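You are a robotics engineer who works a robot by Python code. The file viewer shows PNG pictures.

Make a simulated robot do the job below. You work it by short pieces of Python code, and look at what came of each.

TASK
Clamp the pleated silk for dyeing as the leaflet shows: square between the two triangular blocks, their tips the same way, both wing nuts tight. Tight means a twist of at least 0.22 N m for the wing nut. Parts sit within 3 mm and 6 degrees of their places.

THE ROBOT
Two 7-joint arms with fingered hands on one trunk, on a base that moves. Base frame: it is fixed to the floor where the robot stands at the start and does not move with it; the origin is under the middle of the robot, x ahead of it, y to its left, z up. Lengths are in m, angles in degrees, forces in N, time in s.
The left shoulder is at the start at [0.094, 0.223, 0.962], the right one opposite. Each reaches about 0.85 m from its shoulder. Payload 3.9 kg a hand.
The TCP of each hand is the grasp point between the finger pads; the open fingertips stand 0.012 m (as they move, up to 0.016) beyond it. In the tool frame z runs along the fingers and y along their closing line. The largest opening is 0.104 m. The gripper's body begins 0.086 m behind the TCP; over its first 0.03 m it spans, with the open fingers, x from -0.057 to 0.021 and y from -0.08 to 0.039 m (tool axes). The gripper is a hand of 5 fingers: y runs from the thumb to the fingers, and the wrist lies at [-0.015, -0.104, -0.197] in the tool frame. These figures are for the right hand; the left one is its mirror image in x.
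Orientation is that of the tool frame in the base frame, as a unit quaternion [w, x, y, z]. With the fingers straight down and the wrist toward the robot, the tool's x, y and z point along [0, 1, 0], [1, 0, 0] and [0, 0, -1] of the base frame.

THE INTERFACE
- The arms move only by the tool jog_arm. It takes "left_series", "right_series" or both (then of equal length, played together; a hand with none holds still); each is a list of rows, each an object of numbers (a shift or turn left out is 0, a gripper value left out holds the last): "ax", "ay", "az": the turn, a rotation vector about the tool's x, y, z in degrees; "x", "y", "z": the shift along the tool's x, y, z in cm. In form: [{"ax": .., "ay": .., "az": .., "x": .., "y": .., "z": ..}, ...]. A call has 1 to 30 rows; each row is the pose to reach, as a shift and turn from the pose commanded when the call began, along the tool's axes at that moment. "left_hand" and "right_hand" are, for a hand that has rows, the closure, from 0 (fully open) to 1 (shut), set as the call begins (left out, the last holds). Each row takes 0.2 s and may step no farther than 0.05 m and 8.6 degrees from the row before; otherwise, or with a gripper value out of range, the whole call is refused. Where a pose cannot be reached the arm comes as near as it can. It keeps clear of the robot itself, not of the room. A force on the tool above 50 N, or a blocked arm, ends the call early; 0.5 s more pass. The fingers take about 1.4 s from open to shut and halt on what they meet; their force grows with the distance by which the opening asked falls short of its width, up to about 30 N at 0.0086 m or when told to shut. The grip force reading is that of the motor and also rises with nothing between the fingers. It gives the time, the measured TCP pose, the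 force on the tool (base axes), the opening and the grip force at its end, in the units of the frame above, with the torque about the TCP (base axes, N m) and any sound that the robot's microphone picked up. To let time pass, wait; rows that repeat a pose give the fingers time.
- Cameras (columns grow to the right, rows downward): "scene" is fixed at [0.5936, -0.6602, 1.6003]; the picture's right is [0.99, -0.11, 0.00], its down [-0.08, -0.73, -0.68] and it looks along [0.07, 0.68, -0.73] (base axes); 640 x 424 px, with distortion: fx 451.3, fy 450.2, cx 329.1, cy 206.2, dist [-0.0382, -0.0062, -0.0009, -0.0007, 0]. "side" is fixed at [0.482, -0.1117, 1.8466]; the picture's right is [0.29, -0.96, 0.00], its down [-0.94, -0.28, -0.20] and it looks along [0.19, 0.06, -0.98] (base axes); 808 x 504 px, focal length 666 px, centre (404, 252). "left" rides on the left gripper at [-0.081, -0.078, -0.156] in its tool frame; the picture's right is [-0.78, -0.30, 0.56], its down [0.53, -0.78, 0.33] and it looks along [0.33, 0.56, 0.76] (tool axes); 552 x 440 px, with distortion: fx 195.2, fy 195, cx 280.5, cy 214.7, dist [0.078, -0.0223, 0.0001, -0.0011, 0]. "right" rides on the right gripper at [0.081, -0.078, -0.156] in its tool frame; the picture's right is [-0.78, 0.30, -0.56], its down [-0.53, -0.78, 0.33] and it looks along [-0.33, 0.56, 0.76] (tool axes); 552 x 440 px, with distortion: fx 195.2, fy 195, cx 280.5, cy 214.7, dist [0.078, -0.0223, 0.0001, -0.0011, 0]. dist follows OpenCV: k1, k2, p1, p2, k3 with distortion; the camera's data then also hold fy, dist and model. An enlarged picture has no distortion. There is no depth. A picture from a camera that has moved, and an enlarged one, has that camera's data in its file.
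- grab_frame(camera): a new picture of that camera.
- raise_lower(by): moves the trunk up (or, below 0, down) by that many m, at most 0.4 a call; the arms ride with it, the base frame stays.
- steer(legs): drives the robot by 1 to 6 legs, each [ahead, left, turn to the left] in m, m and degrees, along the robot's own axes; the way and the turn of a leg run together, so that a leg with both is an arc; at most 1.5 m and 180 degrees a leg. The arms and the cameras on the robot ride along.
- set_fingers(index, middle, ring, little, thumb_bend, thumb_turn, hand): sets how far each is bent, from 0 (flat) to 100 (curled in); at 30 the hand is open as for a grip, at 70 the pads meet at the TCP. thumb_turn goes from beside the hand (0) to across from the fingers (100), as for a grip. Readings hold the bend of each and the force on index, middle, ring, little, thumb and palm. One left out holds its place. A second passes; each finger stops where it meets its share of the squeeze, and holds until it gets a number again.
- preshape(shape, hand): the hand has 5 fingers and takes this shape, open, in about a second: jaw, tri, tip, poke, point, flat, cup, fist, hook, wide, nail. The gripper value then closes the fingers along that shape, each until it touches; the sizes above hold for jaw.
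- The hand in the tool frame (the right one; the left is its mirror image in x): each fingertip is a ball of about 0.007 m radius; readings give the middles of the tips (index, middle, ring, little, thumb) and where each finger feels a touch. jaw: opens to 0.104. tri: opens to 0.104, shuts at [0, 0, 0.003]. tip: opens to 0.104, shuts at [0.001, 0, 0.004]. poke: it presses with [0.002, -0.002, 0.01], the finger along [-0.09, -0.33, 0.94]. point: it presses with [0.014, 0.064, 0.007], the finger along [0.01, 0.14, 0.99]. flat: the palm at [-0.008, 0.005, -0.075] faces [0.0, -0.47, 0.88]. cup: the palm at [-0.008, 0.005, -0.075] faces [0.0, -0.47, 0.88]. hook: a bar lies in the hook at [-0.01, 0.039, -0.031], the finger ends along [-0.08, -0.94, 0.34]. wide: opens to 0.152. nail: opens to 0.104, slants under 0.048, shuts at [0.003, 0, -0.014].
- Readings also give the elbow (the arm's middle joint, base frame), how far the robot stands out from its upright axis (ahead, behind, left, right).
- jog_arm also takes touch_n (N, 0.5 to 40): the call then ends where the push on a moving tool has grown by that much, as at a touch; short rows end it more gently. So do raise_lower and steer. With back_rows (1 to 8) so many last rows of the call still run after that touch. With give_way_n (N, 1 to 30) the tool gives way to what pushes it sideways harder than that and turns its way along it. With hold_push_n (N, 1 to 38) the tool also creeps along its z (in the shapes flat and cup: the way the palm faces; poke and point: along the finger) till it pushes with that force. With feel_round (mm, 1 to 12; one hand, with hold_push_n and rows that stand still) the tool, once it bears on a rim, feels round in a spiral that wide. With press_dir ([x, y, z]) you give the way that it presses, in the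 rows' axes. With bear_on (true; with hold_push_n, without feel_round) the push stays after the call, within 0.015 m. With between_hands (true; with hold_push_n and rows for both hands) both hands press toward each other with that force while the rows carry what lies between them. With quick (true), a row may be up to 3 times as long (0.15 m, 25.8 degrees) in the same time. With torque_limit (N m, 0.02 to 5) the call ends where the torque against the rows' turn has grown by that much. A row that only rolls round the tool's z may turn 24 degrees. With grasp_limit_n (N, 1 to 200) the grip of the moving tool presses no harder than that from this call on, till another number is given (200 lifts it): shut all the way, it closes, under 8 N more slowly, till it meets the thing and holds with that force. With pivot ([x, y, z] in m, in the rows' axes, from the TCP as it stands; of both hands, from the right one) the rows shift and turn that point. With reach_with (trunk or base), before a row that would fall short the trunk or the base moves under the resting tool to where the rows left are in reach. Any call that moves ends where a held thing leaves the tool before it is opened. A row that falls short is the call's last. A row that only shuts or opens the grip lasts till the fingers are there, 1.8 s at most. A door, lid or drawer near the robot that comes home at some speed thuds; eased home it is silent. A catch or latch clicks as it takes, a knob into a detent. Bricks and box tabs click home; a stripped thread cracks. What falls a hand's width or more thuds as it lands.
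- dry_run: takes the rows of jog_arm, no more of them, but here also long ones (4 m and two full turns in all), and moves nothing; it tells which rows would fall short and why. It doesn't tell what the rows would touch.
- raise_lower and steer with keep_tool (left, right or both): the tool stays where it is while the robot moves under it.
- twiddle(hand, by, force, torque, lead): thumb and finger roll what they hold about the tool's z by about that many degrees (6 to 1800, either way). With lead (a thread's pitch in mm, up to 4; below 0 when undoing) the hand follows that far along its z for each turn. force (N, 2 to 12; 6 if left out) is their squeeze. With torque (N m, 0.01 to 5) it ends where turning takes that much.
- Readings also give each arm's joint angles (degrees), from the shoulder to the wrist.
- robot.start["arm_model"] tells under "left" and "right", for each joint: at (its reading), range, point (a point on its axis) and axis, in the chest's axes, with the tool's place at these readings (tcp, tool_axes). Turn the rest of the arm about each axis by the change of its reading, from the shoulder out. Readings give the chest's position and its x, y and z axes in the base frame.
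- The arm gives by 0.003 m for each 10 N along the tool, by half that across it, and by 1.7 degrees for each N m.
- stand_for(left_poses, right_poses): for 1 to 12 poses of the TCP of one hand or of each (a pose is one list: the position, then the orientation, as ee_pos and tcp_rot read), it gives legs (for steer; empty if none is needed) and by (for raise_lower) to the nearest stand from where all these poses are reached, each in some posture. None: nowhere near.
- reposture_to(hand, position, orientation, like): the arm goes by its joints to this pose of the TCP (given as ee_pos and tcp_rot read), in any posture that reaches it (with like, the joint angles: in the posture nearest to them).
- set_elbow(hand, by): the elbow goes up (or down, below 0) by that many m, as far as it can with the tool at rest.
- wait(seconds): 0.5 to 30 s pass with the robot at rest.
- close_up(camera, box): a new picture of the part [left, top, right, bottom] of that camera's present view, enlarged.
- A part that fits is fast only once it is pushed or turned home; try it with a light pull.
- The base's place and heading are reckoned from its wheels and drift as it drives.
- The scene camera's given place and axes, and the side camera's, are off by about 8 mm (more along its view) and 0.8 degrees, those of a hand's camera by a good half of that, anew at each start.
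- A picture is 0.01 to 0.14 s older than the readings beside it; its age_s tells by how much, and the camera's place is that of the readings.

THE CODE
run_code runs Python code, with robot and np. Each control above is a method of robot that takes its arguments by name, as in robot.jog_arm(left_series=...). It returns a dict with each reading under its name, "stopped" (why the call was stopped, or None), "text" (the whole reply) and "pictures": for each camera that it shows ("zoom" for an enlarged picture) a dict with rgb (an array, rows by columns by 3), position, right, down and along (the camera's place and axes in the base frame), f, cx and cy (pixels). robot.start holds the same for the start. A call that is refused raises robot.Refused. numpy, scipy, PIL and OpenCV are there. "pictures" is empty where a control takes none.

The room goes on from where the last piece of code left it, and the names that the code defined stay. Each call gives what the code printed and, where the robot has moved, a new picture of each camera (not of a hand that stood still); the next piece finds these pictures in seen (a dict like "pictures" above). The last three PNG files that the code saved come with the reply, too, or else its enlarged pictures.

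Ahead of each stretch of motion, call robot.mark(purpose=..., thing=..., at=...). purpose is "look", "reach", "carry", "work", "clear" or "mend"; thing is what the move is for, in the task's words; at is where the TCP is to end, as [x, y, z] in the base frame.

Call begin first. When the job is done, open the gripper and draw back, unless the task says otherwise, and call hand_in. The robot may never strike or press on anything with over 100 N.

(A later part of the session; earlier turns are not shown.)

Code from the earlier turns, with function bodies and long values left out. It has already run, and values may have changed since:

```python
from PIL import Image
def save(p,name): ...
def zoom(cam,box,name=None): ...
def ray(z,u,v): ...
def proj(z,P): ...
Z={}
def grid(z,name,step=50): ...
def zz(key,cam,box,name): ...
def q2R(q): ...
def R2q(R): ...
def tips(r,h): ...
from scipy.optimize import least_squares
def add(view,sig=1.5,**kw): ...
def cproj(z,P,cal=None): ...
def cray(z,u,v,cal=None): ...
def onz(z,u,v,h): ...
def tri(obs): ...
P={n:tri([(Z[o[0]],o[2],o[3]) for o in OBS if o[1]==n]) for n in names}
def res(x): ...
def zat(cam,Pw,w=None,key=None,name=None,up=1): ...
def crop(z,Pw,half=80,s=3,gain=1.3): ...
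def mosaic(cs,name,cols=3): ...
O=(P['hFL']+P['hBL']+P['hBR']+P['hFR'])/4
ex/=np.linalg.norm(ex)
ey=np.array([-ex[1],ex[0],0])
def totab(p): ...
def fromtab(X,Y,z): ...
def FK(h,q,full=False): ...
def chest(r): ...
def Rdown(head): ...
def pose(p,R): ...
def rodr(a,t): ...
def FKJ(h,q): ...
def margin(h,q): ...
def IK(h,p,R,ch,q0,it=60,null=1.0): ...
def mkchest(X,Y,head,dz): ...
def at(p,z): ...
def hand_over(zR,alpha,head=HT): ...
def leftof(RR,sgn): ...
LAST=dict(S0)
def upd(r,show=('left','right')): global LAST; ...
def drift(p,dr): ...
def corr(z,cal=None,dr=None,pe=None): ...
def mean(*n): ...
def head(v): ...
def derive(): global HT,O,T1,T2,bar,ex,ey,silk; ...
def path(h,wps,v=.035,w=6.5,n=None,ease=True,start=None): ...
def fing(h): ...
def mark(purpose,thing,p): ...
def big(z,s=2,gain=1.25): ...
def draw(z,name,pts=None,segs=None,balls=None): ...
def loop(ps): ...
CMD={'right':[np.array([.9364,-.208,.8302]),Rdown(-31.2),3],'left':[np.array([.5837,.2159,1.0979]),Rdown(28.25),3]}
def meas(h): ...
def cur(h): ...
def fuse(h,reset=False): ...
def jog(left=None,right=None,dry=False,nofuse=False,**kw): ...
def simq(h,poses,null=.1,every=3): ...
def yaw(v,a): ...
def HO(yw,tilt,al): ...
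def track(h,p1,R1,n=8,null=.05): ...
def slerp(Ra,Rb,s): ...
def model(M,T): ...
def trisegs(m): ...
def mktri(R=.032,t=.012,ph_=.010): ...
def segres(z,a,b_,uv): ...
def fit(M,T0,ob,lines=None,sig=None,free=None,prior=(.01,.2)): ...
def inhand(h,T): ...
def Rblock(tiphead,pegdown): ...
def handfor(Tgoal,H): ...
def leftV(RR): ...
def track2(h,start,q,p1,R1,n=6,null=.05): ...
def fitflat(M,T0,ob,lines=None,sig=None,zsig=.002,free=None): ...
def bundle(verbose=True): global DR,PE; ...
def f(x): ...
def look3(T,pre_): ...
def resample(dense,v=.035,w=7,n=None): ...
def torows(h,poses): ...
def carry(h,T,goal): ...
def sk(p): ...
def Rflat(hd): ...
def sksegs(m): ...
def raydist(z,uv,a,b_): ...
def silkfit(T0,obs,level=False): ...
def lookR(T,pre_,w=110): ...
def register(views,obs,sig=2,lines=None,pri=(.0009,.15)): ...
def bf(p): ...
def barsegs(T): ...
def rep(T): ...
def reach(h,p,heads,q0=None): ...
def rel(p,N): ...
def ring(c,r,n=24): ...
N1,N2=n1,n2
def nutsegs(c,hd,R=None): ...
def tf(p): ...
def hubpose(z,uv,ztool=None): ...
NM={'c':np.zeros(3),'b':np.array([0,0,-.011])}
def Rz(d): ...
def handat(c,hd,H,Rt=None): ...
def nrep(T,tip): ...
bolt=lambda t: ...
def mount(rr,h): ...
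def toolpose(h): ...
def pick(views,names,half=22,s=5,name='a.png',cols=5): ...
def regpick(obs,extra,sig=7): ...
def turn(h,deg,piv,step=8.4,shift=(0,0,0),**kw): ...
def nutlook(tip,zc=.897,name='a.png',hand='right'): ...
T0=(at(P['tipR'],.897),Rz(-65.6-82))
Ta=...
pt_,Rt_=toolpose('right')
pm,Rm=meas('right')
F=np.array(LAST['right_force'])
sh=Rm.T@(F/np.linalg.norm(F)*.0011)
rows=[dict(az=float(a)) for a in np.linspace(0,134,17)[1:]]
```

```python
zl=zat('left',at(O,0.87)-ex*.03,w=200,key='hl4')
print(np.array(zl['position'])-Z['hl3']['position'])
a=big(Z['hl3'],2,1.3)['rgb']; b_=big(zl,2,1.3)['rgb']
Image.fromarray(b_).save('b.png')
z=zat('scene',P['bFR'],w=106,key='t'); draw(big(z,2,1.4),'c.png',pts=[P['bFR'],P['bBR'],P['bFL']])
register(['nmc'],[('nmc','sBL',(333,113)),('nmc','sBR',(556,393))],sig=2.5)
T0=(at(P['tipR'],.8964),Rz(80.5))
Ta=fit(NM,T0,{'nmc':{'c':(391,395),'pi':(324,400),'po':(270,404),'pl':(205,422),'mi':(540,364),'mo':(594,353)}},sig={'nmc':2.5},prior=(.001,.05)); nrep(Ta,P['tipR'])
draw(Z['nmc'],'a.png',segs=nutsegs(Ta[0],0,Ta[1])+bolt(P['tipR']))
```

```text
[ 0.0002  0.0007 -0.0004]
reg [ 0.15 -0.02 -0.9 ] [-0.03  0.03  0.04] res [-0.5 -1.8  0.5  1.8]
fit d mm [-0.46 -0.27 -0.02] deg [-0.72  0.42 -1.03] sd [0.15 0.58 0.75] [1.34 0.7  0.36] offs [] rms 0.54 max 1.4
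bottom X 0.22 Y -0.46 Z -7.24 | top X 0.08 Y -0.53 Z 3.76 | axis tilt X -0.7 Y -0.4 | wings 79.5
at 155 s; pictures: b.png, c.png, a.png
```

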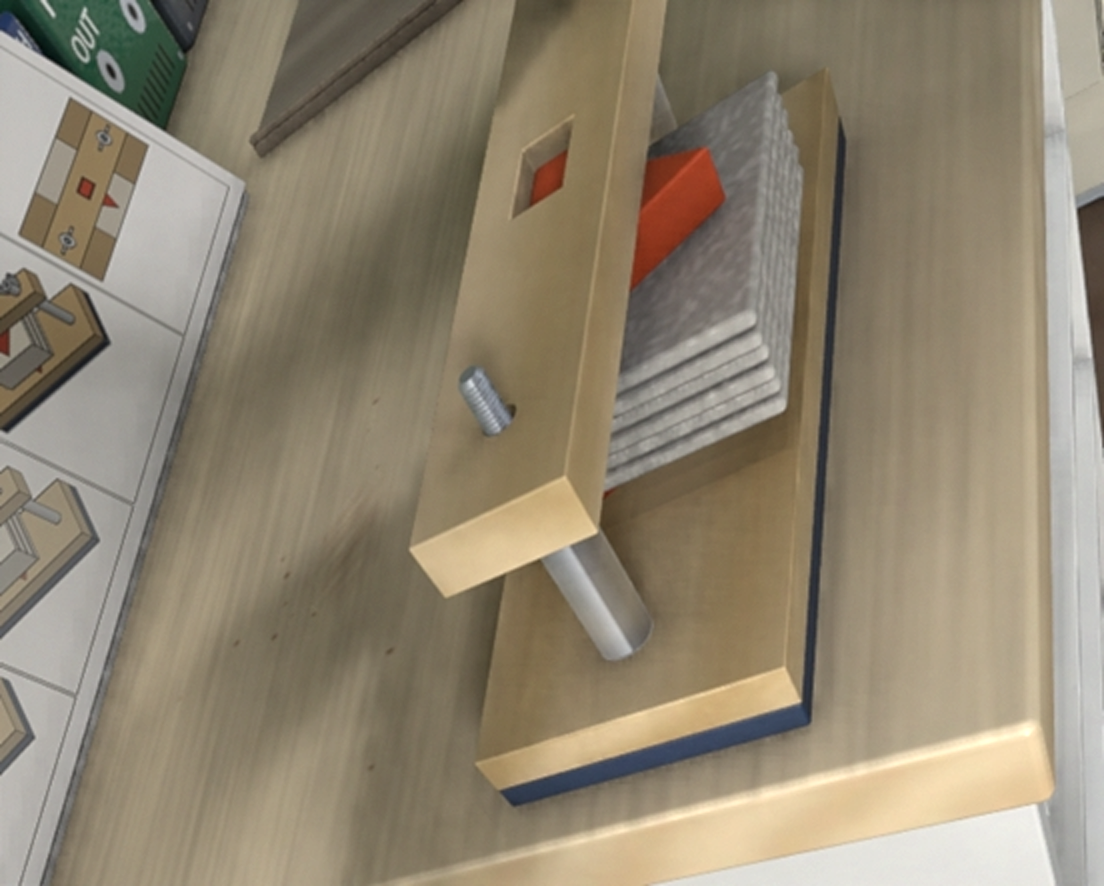

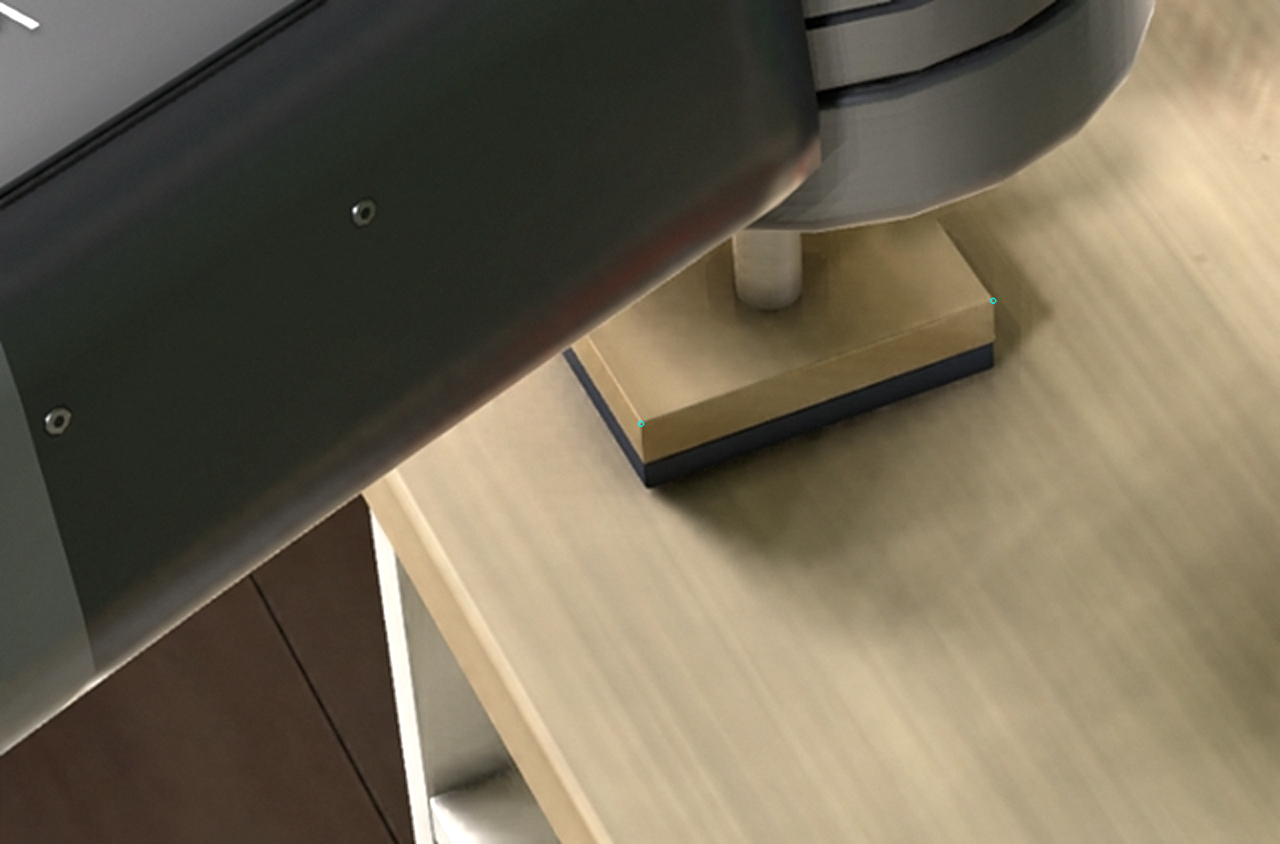

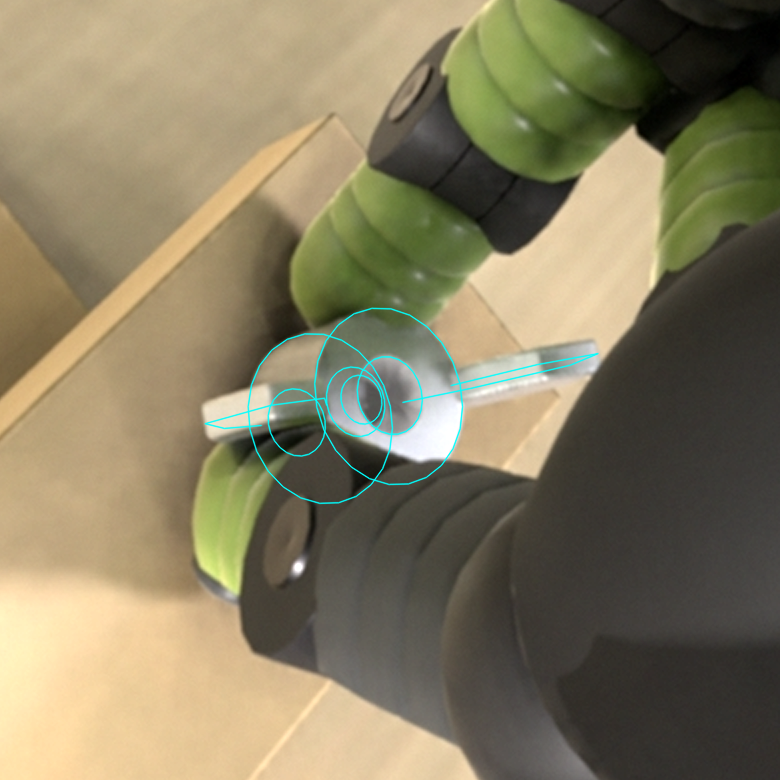

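```python
pt_,Rt_=toolpose('right'); print(pt_,meas('right')[0])
CMD['right'][0]=np.array([0.5949,0.1489,0.8957]); CMD['right'][2]=2
TIP=np.array([.0005,.0268,.004])
def stir(axis,z,th0,th1,hd0,hd1,R=.0182,step=30,tip=TIP):
    n=int(round(abs(th1-th0)/step)); out=[]
    for i in range(1,n+1):
        s=i/n; th=np.radians(th0+(th1-th0)*s); Rr=Rdown(hd0+(hd1-hd0)*s)
        out.append((at(axis,z)+R*np.array([np.cos(th),np.sin(th),0])-Rr@tip,Rr))
    return out
def stirpose(axis,z,th,hd,R=.0182,tip=TIP):
    Rr=Rdown(hd); th=np.radians(th); return at(axis,z)+R*np.array([np.cos(th),np.sin(th),0])-Rr@tip,Rr
p0,R0=cur('right'); hd0=head(R0[:,1]); print(hd0)
a=stirpose(P['tipR'],.8975,hd0,hd0,R=.0195)
ps=[(p0+[0,0,.0005],R0),((p0+a[0])/2,R0),a]+stir(P['tipR'],.8975,hd0,hd0-570,hd0,hd0+133)
print(len(ps)); simq('right',ps,every=4)
d=robot.dry_run(right_series=torows('right',ps)); print(d['text'])
if d['text'].startswith('every row'):
    r=jog(right=ps,right_hand=0.62); fing('right'); print(r.get('right_touch'),r.get('heard'))
    nutlook(P['tipR'],.895)
```

```text
[0.5956 0.1497 0.8951] [0.5956 0.1504 0.8969]
-46.09938490215431
22
   right 0 [  97.   -9. -100.   73.   80. -114.  154.] 0.0 elbow [ 0.28 -0.08  1.14]
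   right 4 [ 104.   -9. -106.   85.   84. -106.  151.] 0.0 elbow [ 0.28 -0.08  1.18]
   right 8 [ 109.   -7. -109.   95.   76.  -94.  134.] 0.0 elbow [ 0.29 -0.08  1.2 ]
   right 12 [ 110.    7. -112.  108.   63.  -77.  112.] 0.0 elbow [ 0.38 -0.07  1.21]
   right 16 [ 111.   19. -113.  119.   55.  -61.   90.] 0.0 elbow [ 0.45 -0.08  1.21]
   right 20 [ 110.   22. -114.  111.   68.  -40.   51.] 0.0 elbow [ 0.46 -0.08  1.21]
   right 21 [ 110.   22. -115.  106.   78.  -34.   35.] 0.0 elbow [ 0.46 -0.08  1.21]
every row is in reach
right fingertips at the last pose, as now bent (base frame): [[0.588, 0.151, 0.898], [0.597, 0.138, 0.959], [0.614, 0.135, 0.967], [0.626, 0.132, 0.97], [0.587, 0.128, 0.898]]
t 161.6 stopped: None
  right p [0.5867, 0.1386, 0.9013] head 87.3 z [-0.002 -0.004 -1.   ] F [-1.3, -1.4, -0.7] T [-0.03, 0.02, 0.08] gap 0.0402 grip 0.0 q [100.8, 24.8, -103.0, 106.5, 74.6, -44.9, 30.8]
    right meas-cmd mm [-2.4 -0.5 -0.2] deg [ 0.23  0.11 -0.35]
   ["right joints allow a turn about the tool's z of: [160.0, -170.0]"]
right tips [[0.001, 0.0271, 0.004], [-0.0085, -0.0038, -0.0467], [-0.0244, -0.0072, -0.0562], [-0.0358, -0.0078, -0.0615], [-0.0005, -0.0288, 0.0028]] bend [54.0, 93.0, 95.0, 96.0, 55.0, 100.0] forces [1.9, 0.0, 0.0, 0.0, 0.1, 0.0]
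[[-0.0048, 0.0283, 0.0034], None, None, None, None] None
at 162 s; pictures: scene, right, side, a.png
```

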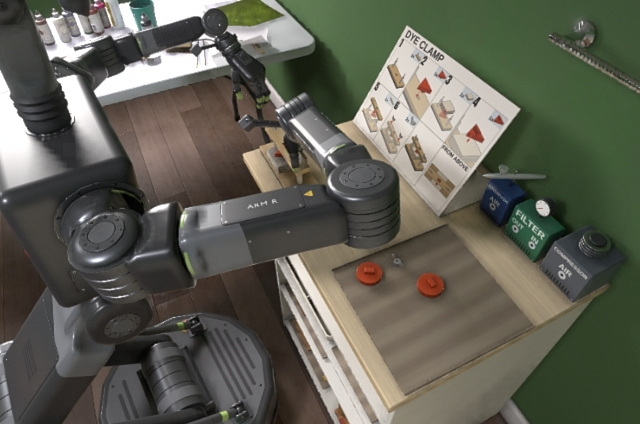

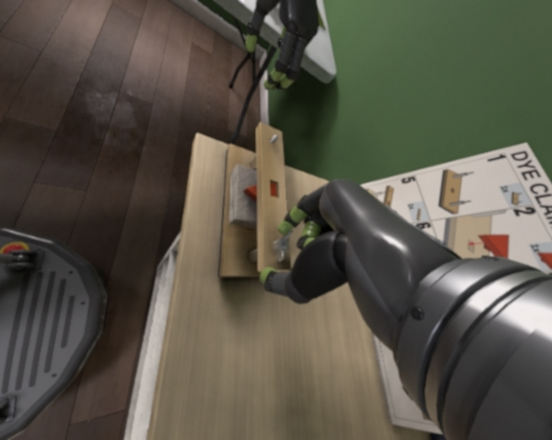

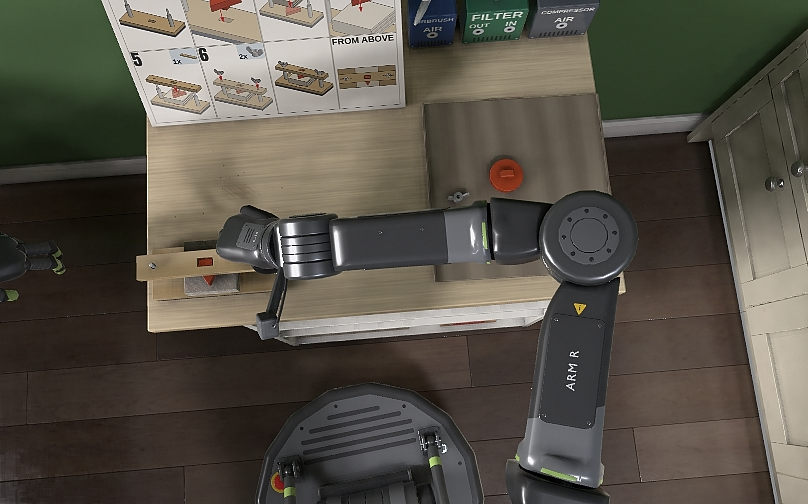

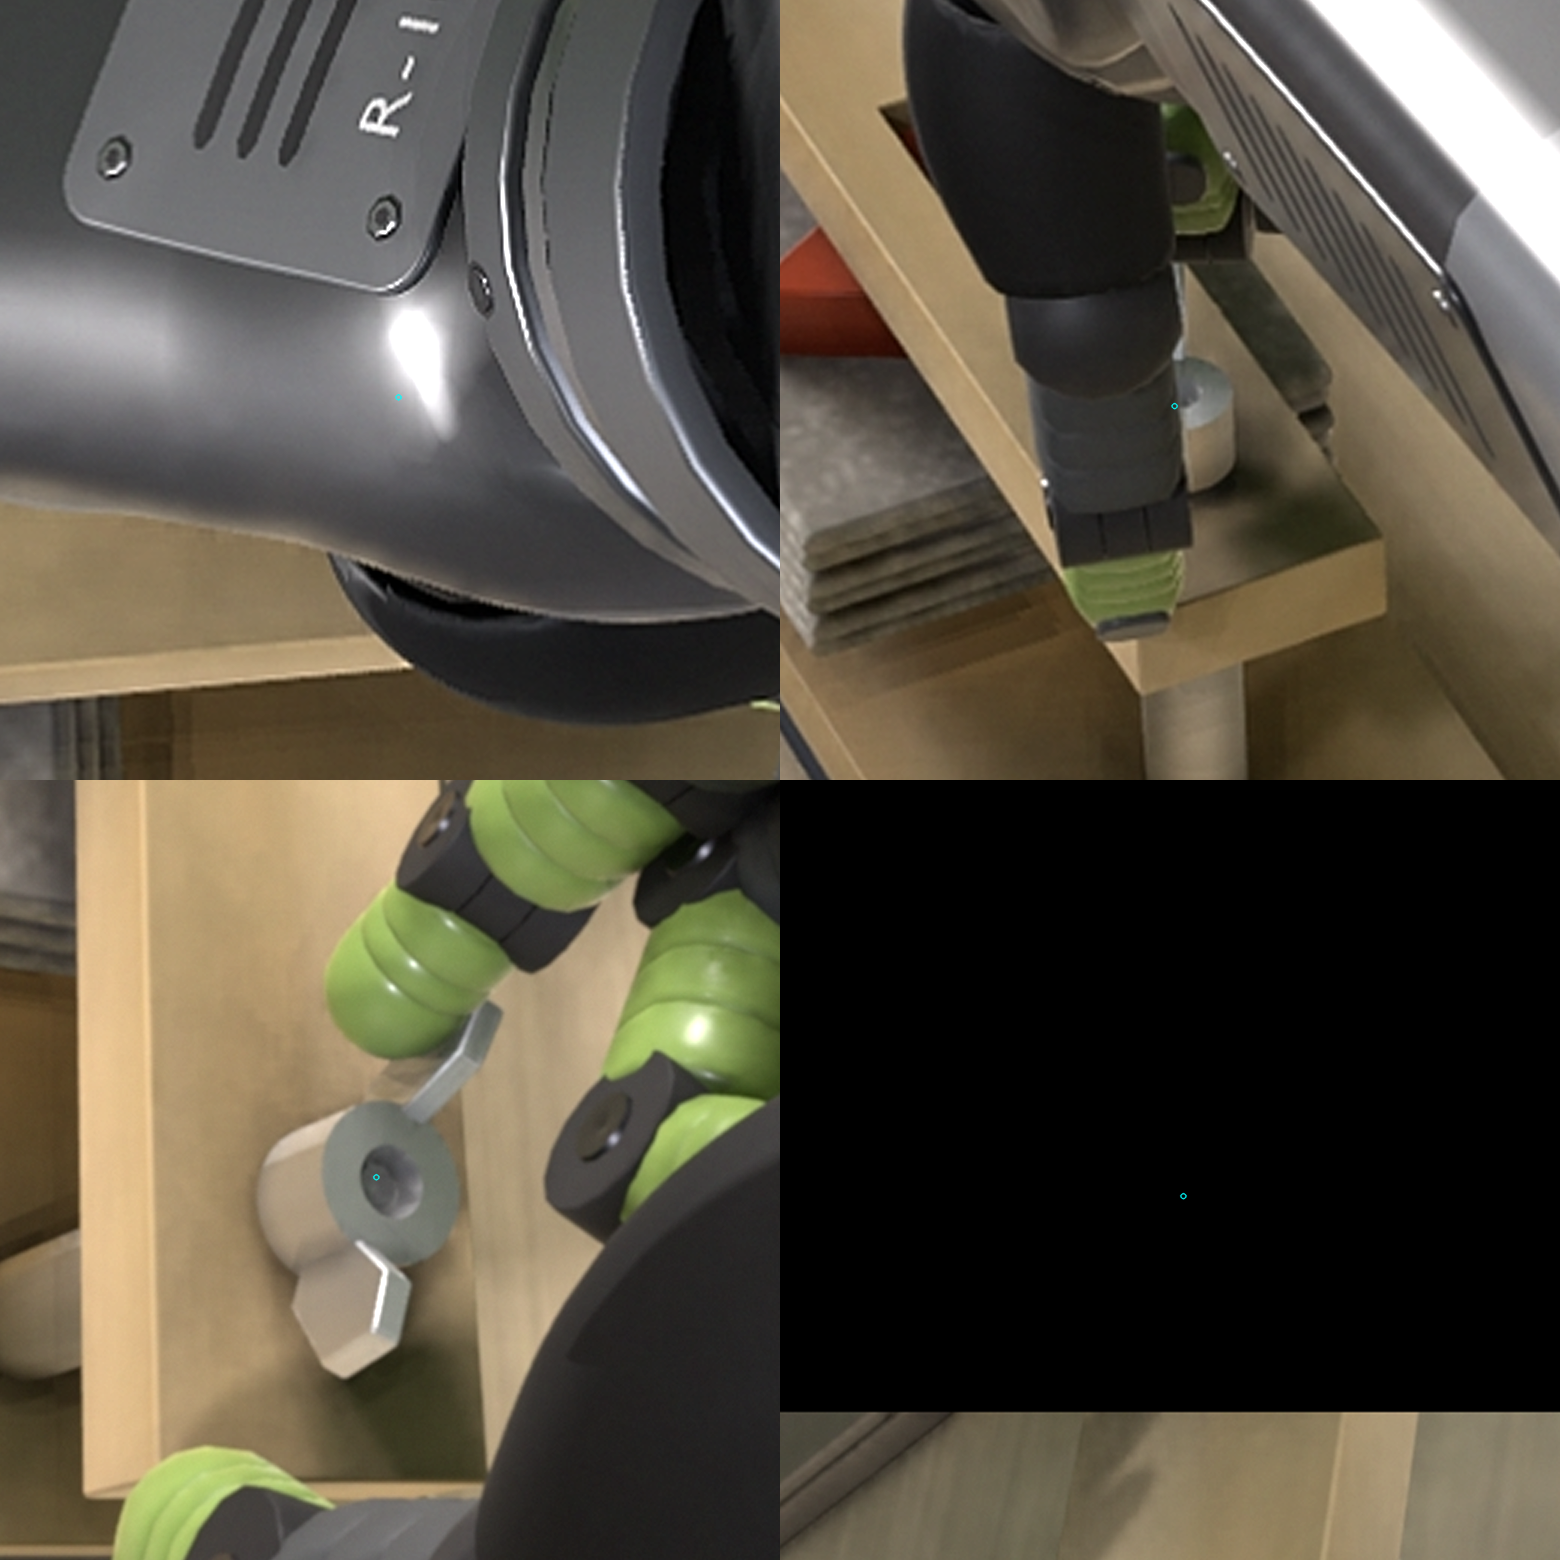

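```python
register(['nmc'],[('nmc','sBR',(158,699)),('nmc','sBR_',(84,716))],sig=2.5)
T0=(at(P['tipR'],.895),Rz(82))
Ta=fit(NM,T0,{'nmc':{'c':(392,401),'pi':(470,277),'po':(495,228),'mi':(398,497),'mo':(391,559),'ml':(352,594)}},sig={'nmc':2.5},prior=(.002,.05)); nrep(Ta,P['tipR'])
def axfit(obs,tip,hd0,z0,sig=3):
    """nut on its bolt: only height and turn are free"""
    def f(x):
        m=model(NM,(at(tip,x[0]),Rz(x[1]))); return np.concatenate([(cproj(Z[v],m[k])-uv)/sig for v,o in obs.items() for k,uv in o.items()])
    s=least_squares(f,[z0,hd0],x_scale=[.001,1]); print('hub top z %.4f (%.2f over tip), wings %.1f'%(s.x[0],(s.x[0]-tip[2])*1000,s.x[1]),'res',s.fun.round(1)); return at(tip,s.x[0]),Rz(s.x[1])
Ta=axfit({'nmc':{'c':(392,401),'pi':(470,277),'po':(495,228),'mi':(398,497),'mo':(391,559),'ml':(352,594)}},P['tipR'],82,.895)
mosaic([draw(Z[k],None,segs=nutsegs(Ta[0],0,Ta[1])+bolt(P['tipR'])) for k in ('nsc','nmc')],'a.png',2)
t=tips(LAST,'right')[0]-P['tipR']; print('index r',np.hypot(*t[:2]),head(t),t[2])
pt_,Rt_=toolpose('right'); t=pt_+Rt_@TIP-P['tipR']; print('index r',np.hypot(*t[:2]),head(t),t[2])
```

```text
reg [-0.31 -0.6   0.14] [ 0.06 -0.03  0.01] res [-0.1 -0.4  0.   0.3]
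fit d mm [ 0.97  0.55 -1.5 ] deg [-1.62  0.29  6.32] sd [0.71 0.7  1.24] [1.53 1.01 0.64] offs [] rms 1.39 max 3.6
bottom X 0.03 Y 1.36 Z -10.11 | top X -0.16 Y 1.10 Z 0.88 | axis tilt X -1.0 Y -1.3 | wings 88.3
hub top z 0.8948 (2.18 over tip), wings 88.7 res [ 0.7  0.  -0.2  0.2 -0.5 -2.6  1.8  0.4  0.6 -0.2 -3.5  0.3]
index r 0.01896830168232518 113.1849084549047 0.004573434098175455
index r 0.016767150937292995 107.12351868691276 0.003346253659010534
at 162 s; pictures: a.png
```

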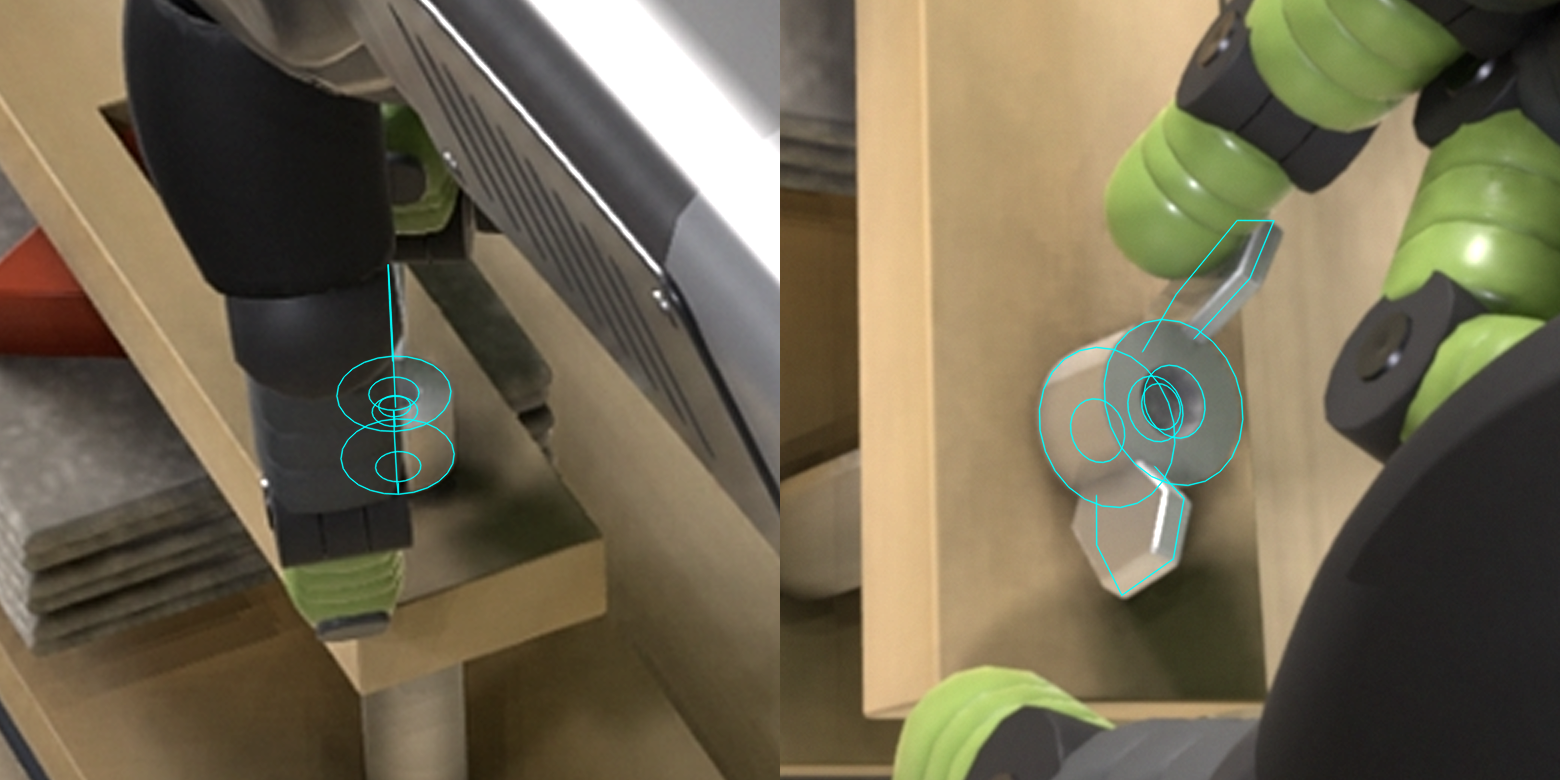

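```python
p0,R0=cur('right'); hd=head(R0[:,1]); th=104
ps=stir(P['tipR'],.897,th,th-540,hd,hd+24)
r=jog(right=ps); fing('right'); print(r.get('right_touch'),r.get('heard'))
nutlook(P['tipR'],.894)
```

```text
t 165.7 stopped: None
  right p [0.611, 0.1074, 0.9005] head 110.7 z [-0.002 -0.002 -1.   ] F [1.6, 1.5, 0.0] T [0.04, -0.01, -0.07] gap 0.0394 grip 0.0 q [95.8, 30.8, -97.8, 100.0, 101.1, -47.1, -18.4]
    right meas-cmd mm [ 2.1  1.6 -0.5] deg [0.09 0.13 0.28]
   ["right joints allow a turn about the tool's z of: [180.0, -150.0]"]
right tips [[0.0006, 0.0242, 0.0043], [-0.0085, -0.0038, -0.0467], [-0.0244, -0.0072, -0.0562], [-0.0358, -0.0078, -0.0615], [-0.0005, -0.0288, 0.0028]] bend [57.0, 93.0, 95.0, 96.0, 54.0, 100.0] forces [2.2, 0.1, 0.0, 0.0, 0.1, 0.1]
[[0.0055, 0.0297, -0.0009], None, None, None, None] None
at 166 s; pictures: scene, right, side, a.png
```

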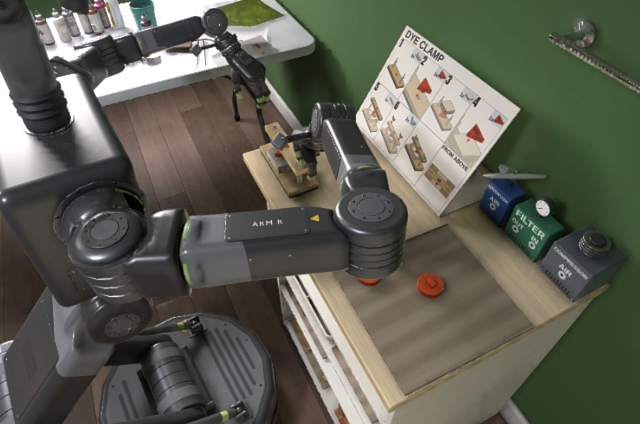

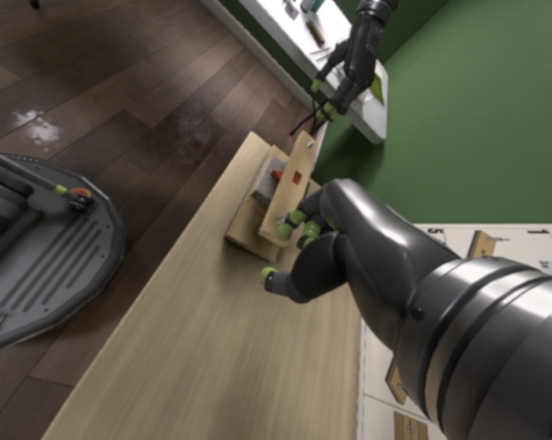

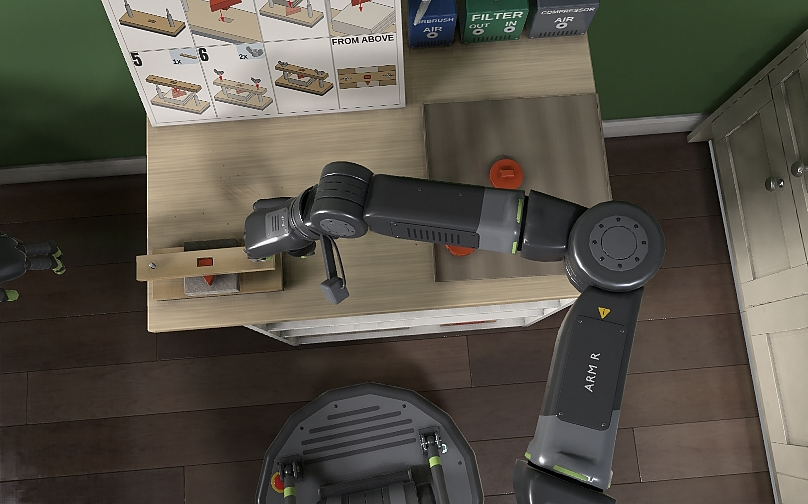

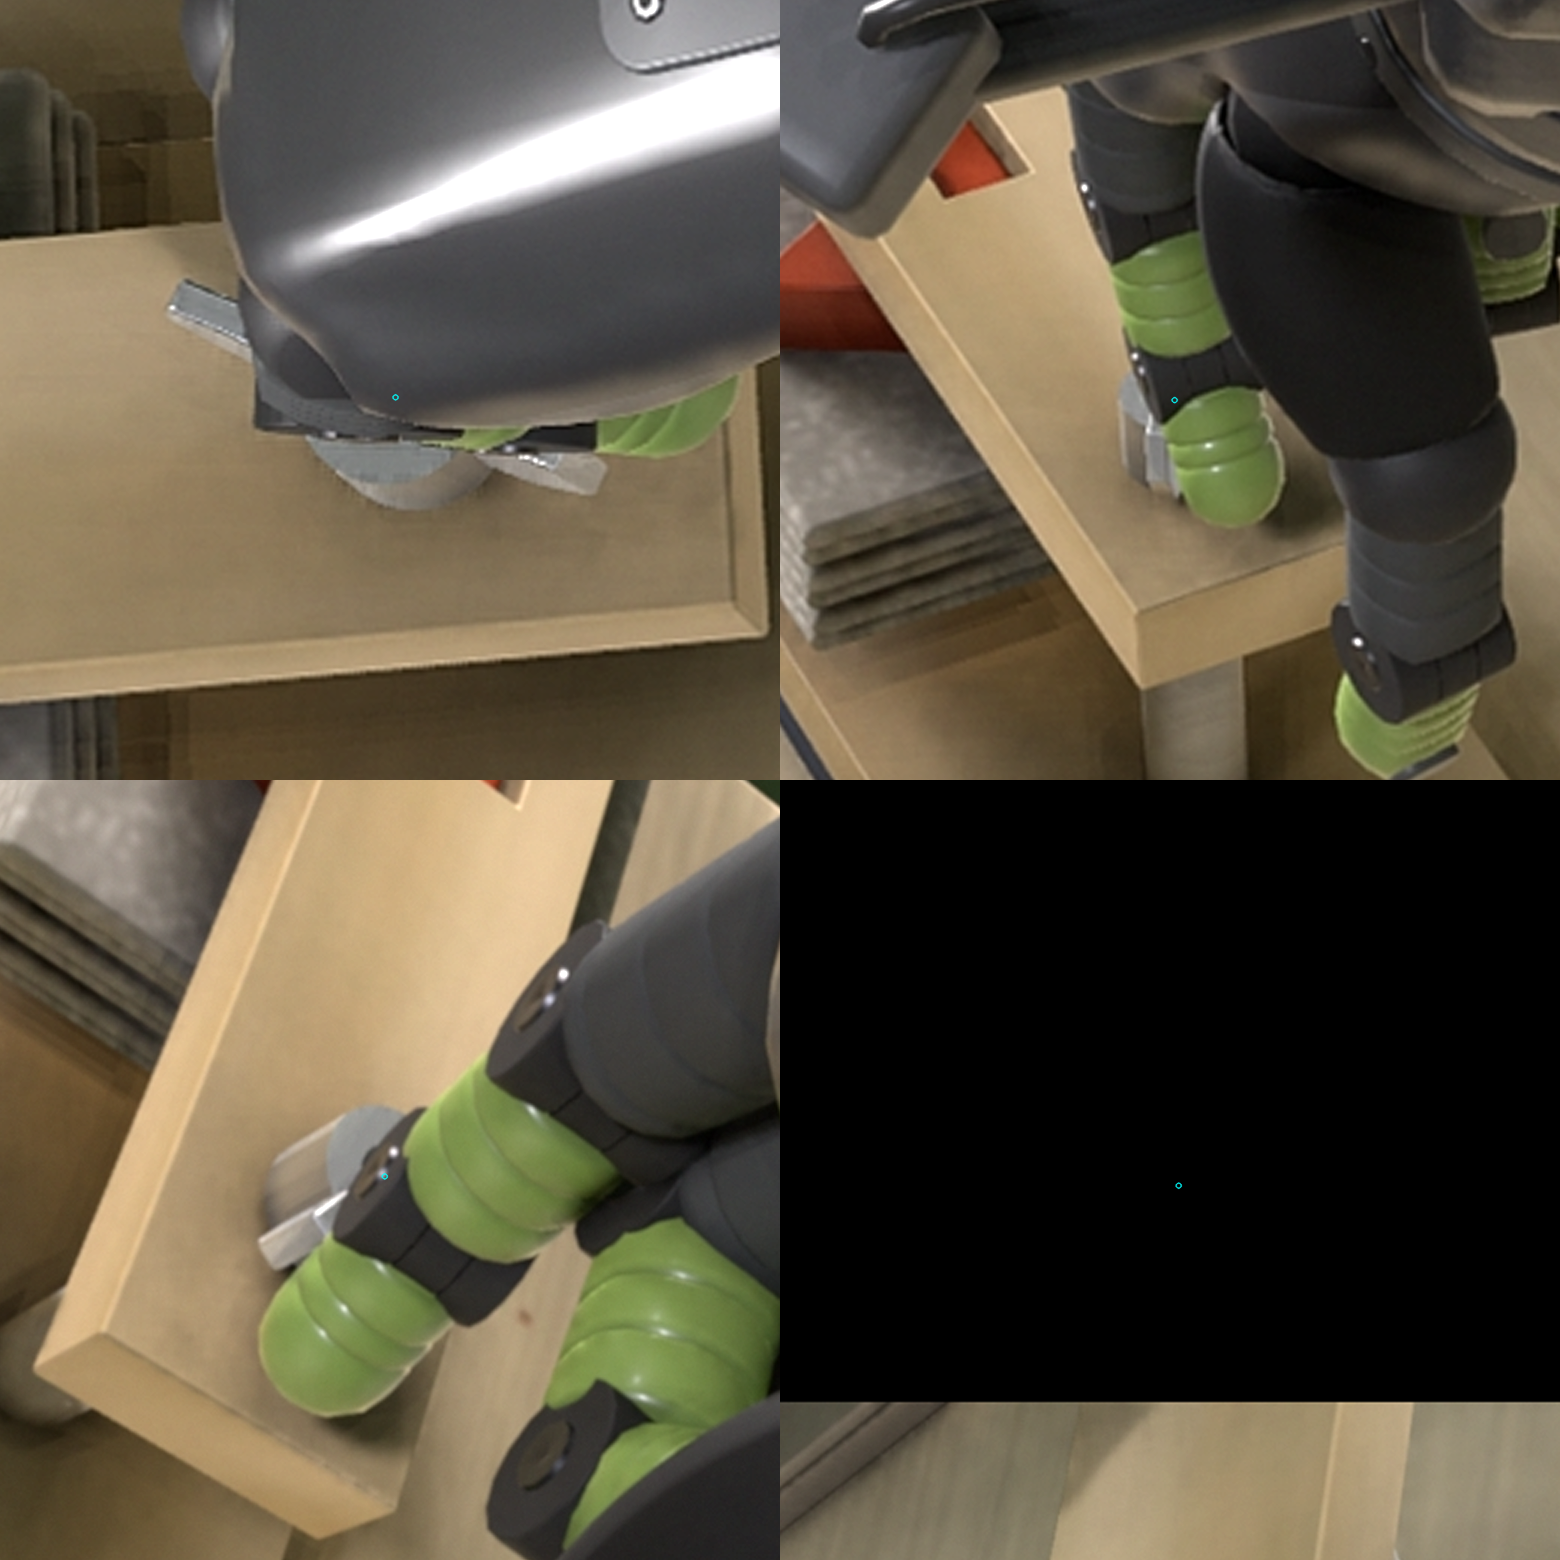

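```python
p0,R0=cur('right'); hd=head(R0[:,1]); th=104-540
ps=stir(P['tipR'],.8965,th,th-450,hd,hd,R=.0172,step=15)
r=jog(right=ps,touch_n=6); fing('right'); print(r.get('right_touch'),r.get('heard'))
nutlook(P['tipR'],.894)
t=tips(LAST,'right')[0]-P['tipR']; print('index r',np.hypot(*t[:2]),head(t),t[2])
```

```text
t 172.8 stopped: stopped in row 30 (right hand): the force on the tool changed by as much as was asked; the commanded pose now lies on the row's line, as far along as the tool got
  right p [0.5942, 0.1096, 0.8996] head 110.9 z [-0.001 -0.004 -1.   ] F [1.8, -4.2, 3.2] T [0.0, 0.06, 0.01] gap 0.0404 grip 0.1 q [96.5, 29.7, -98.4, 101.8, 99.2, -46.5, -14.7]
   ["right joints allow a turn about the tool's z of: [170.0, -160.0]", "stopped in row 30 (right hand): the force on the tool changed by as much as was asked; the commanded pose now lies on the row's line, as far along as the tool got"]
right tips [[0.0011, 0.026, 0.0042], [-0.0085, -0.0038, -0.0467], [-0.0244, -0.0072, -0.0562], [-0.0358, -0.0078, -0.0615], [-0.0005, -0.0288, 0.0028]] bend [55.0, 93.0, 95.0, 96.0, 54.0, 100.0] forces [5.2, 0.0, 0.0, 0.0, 0.0, 0.0]
[[0.0025, 0.0311, 0.0071], None, None, None, None] None
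index r 0.018161304174848444 -125.53152026021834 0.0026912243685865977
at 173 s; pictures: scene, right, side, a.png
```

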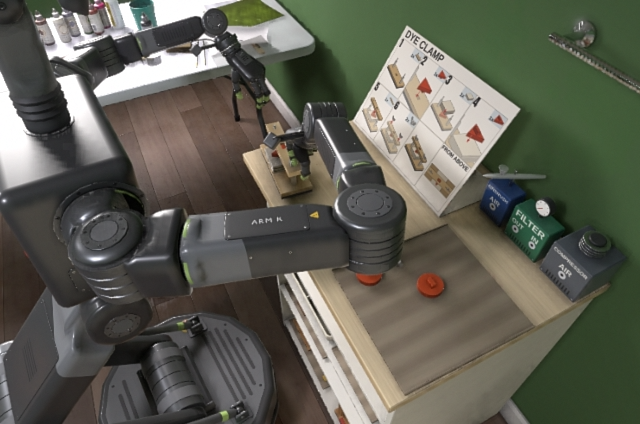

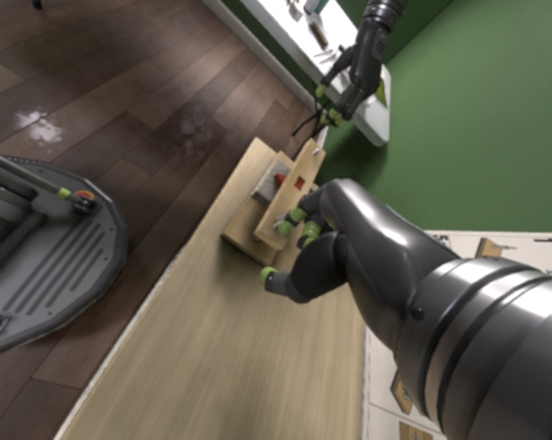

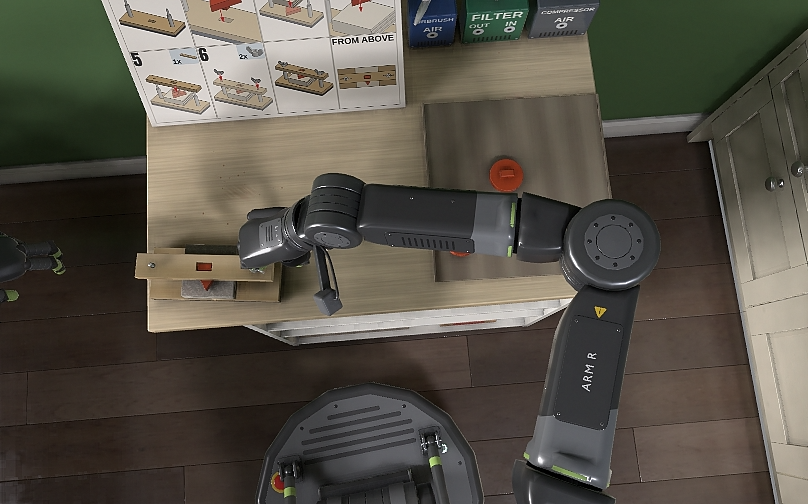

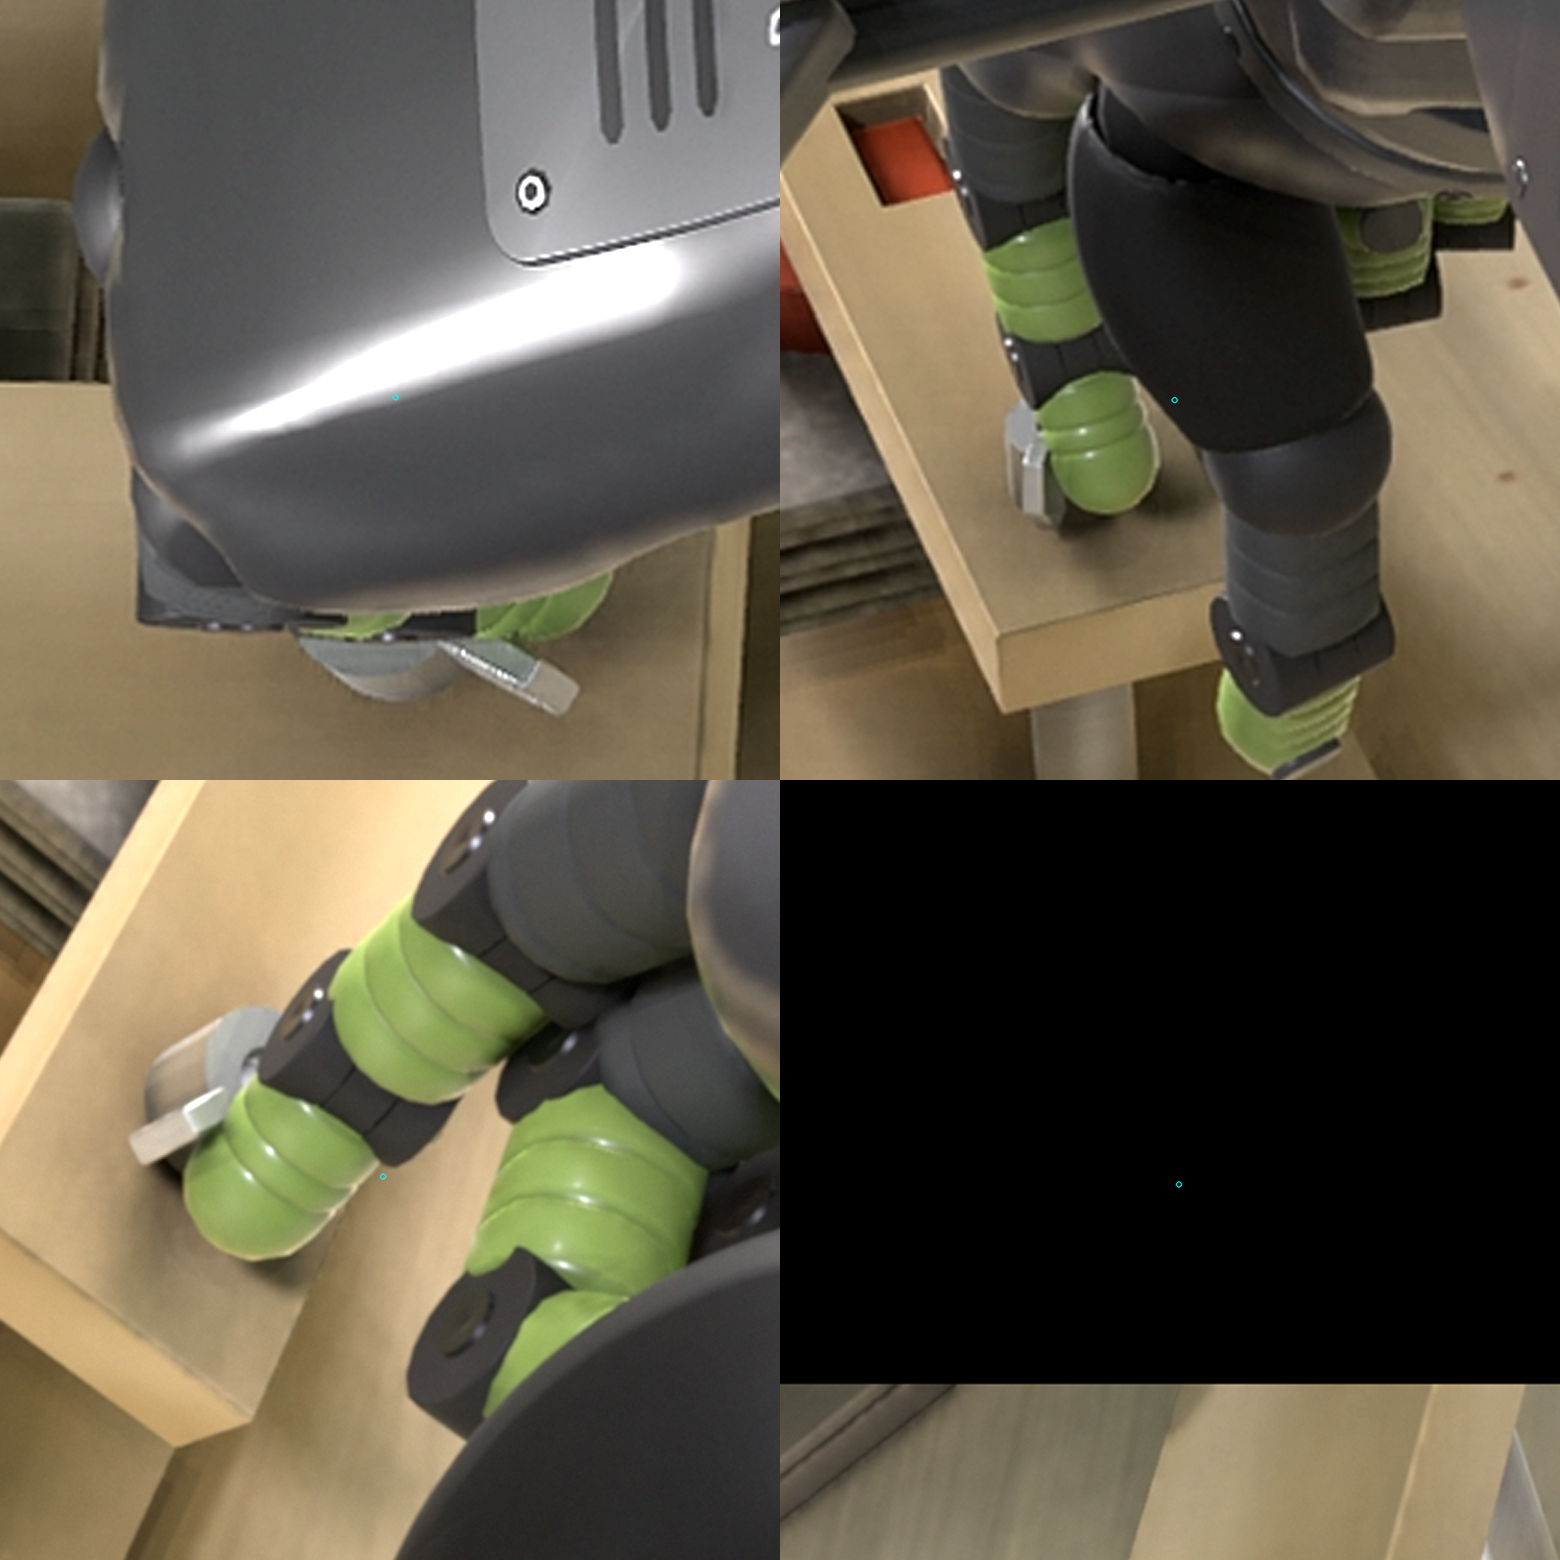

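```python
z=zat('side',N2-ey*.03,w=134,key='n2side'); Z['t']=big(z,1,1.4)
Rn2=Rdown(28.8)
tp=[at(N2,.8145)+Rn2[:,1]*.022,at(N2,.8145)-Rn2[:,1]*.022]
draw(Z['t'],'a.png',segs=nutsegs(N2,118.8),balls=tp)
z=zat('scene',N2-ey*.03,w=106,key='n2scene'); draw(big(z,1,1.4),'b.png',segs=nutsegs(N2,118.8),balls=tp)
zl=zat('left',at(O,0.87)-ex*.03,w=200,key='hl5'); draw(big(zl,2,1.3),'c.png')
print({k:totab(v).round(3) for k,v in P.items() if not k[0] in 'sr'})
```

```text
{'N1': array([0.371, 0.19 , 0.817]), 'N2': array([0.387, 0.087, 0.817]), 'T1a': array([0.442, 0.231, 0.818]), 'T1b': array([0.457, 0.177, 0.818]), 'T1c': array([0.403, 0.192, 0.818]), 'T2a': array([0.512, 0.213, 0.818]), 'T2b': array([0.563, 0.191, 0.818]), 'T2c': array([0.519, 0.157, 0.818]), 'bBL': array([-0.099,  0.04 ,  0.82 ]), 'bBR': array([0.099, 0.04 , 0.82 ]), 'bFL': array([-0.099, -0.04 ,  0.82 ]), 'bFR': array([ 0.1 , -0.04,  0.82]), 'botBR': array([0.1  , 0.04 , 0.801]), 'botFR': array([ 0.1  , -0.04 ,  0.801]), 'hBL': array([-0.012,  0.007,  0.82 ]), 'hBR': array([0.012, 0.007, 0.82 ]), 'hFL': array([-0.012, -0.007,  0.82 ]), 'hFR': array([ 0.012, -0.007,  0.82 ]), 'kBL': array([0.45 , 0.052, 0.829]), 'kBR': array([0.527, 0.054, 0.829]), 'kFL': array([ 0.455, -0.027,  0.829]), 'kFR': array([ 0.53 , -0.024,  0.829]), 'tipL': array([-0.075,  0.   ,  0.893]), 'tipR': array([0.075, 0.   , 0.893]), 'Ffp': array([0.133, 0.047, 0.801]), 'Fgp': array([0.133, 0.047, 0.812]), 'Fgt': array([0.149, 0.101, 0.812])}
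at 173 s; pictures: a.png, b.png, c.png
```

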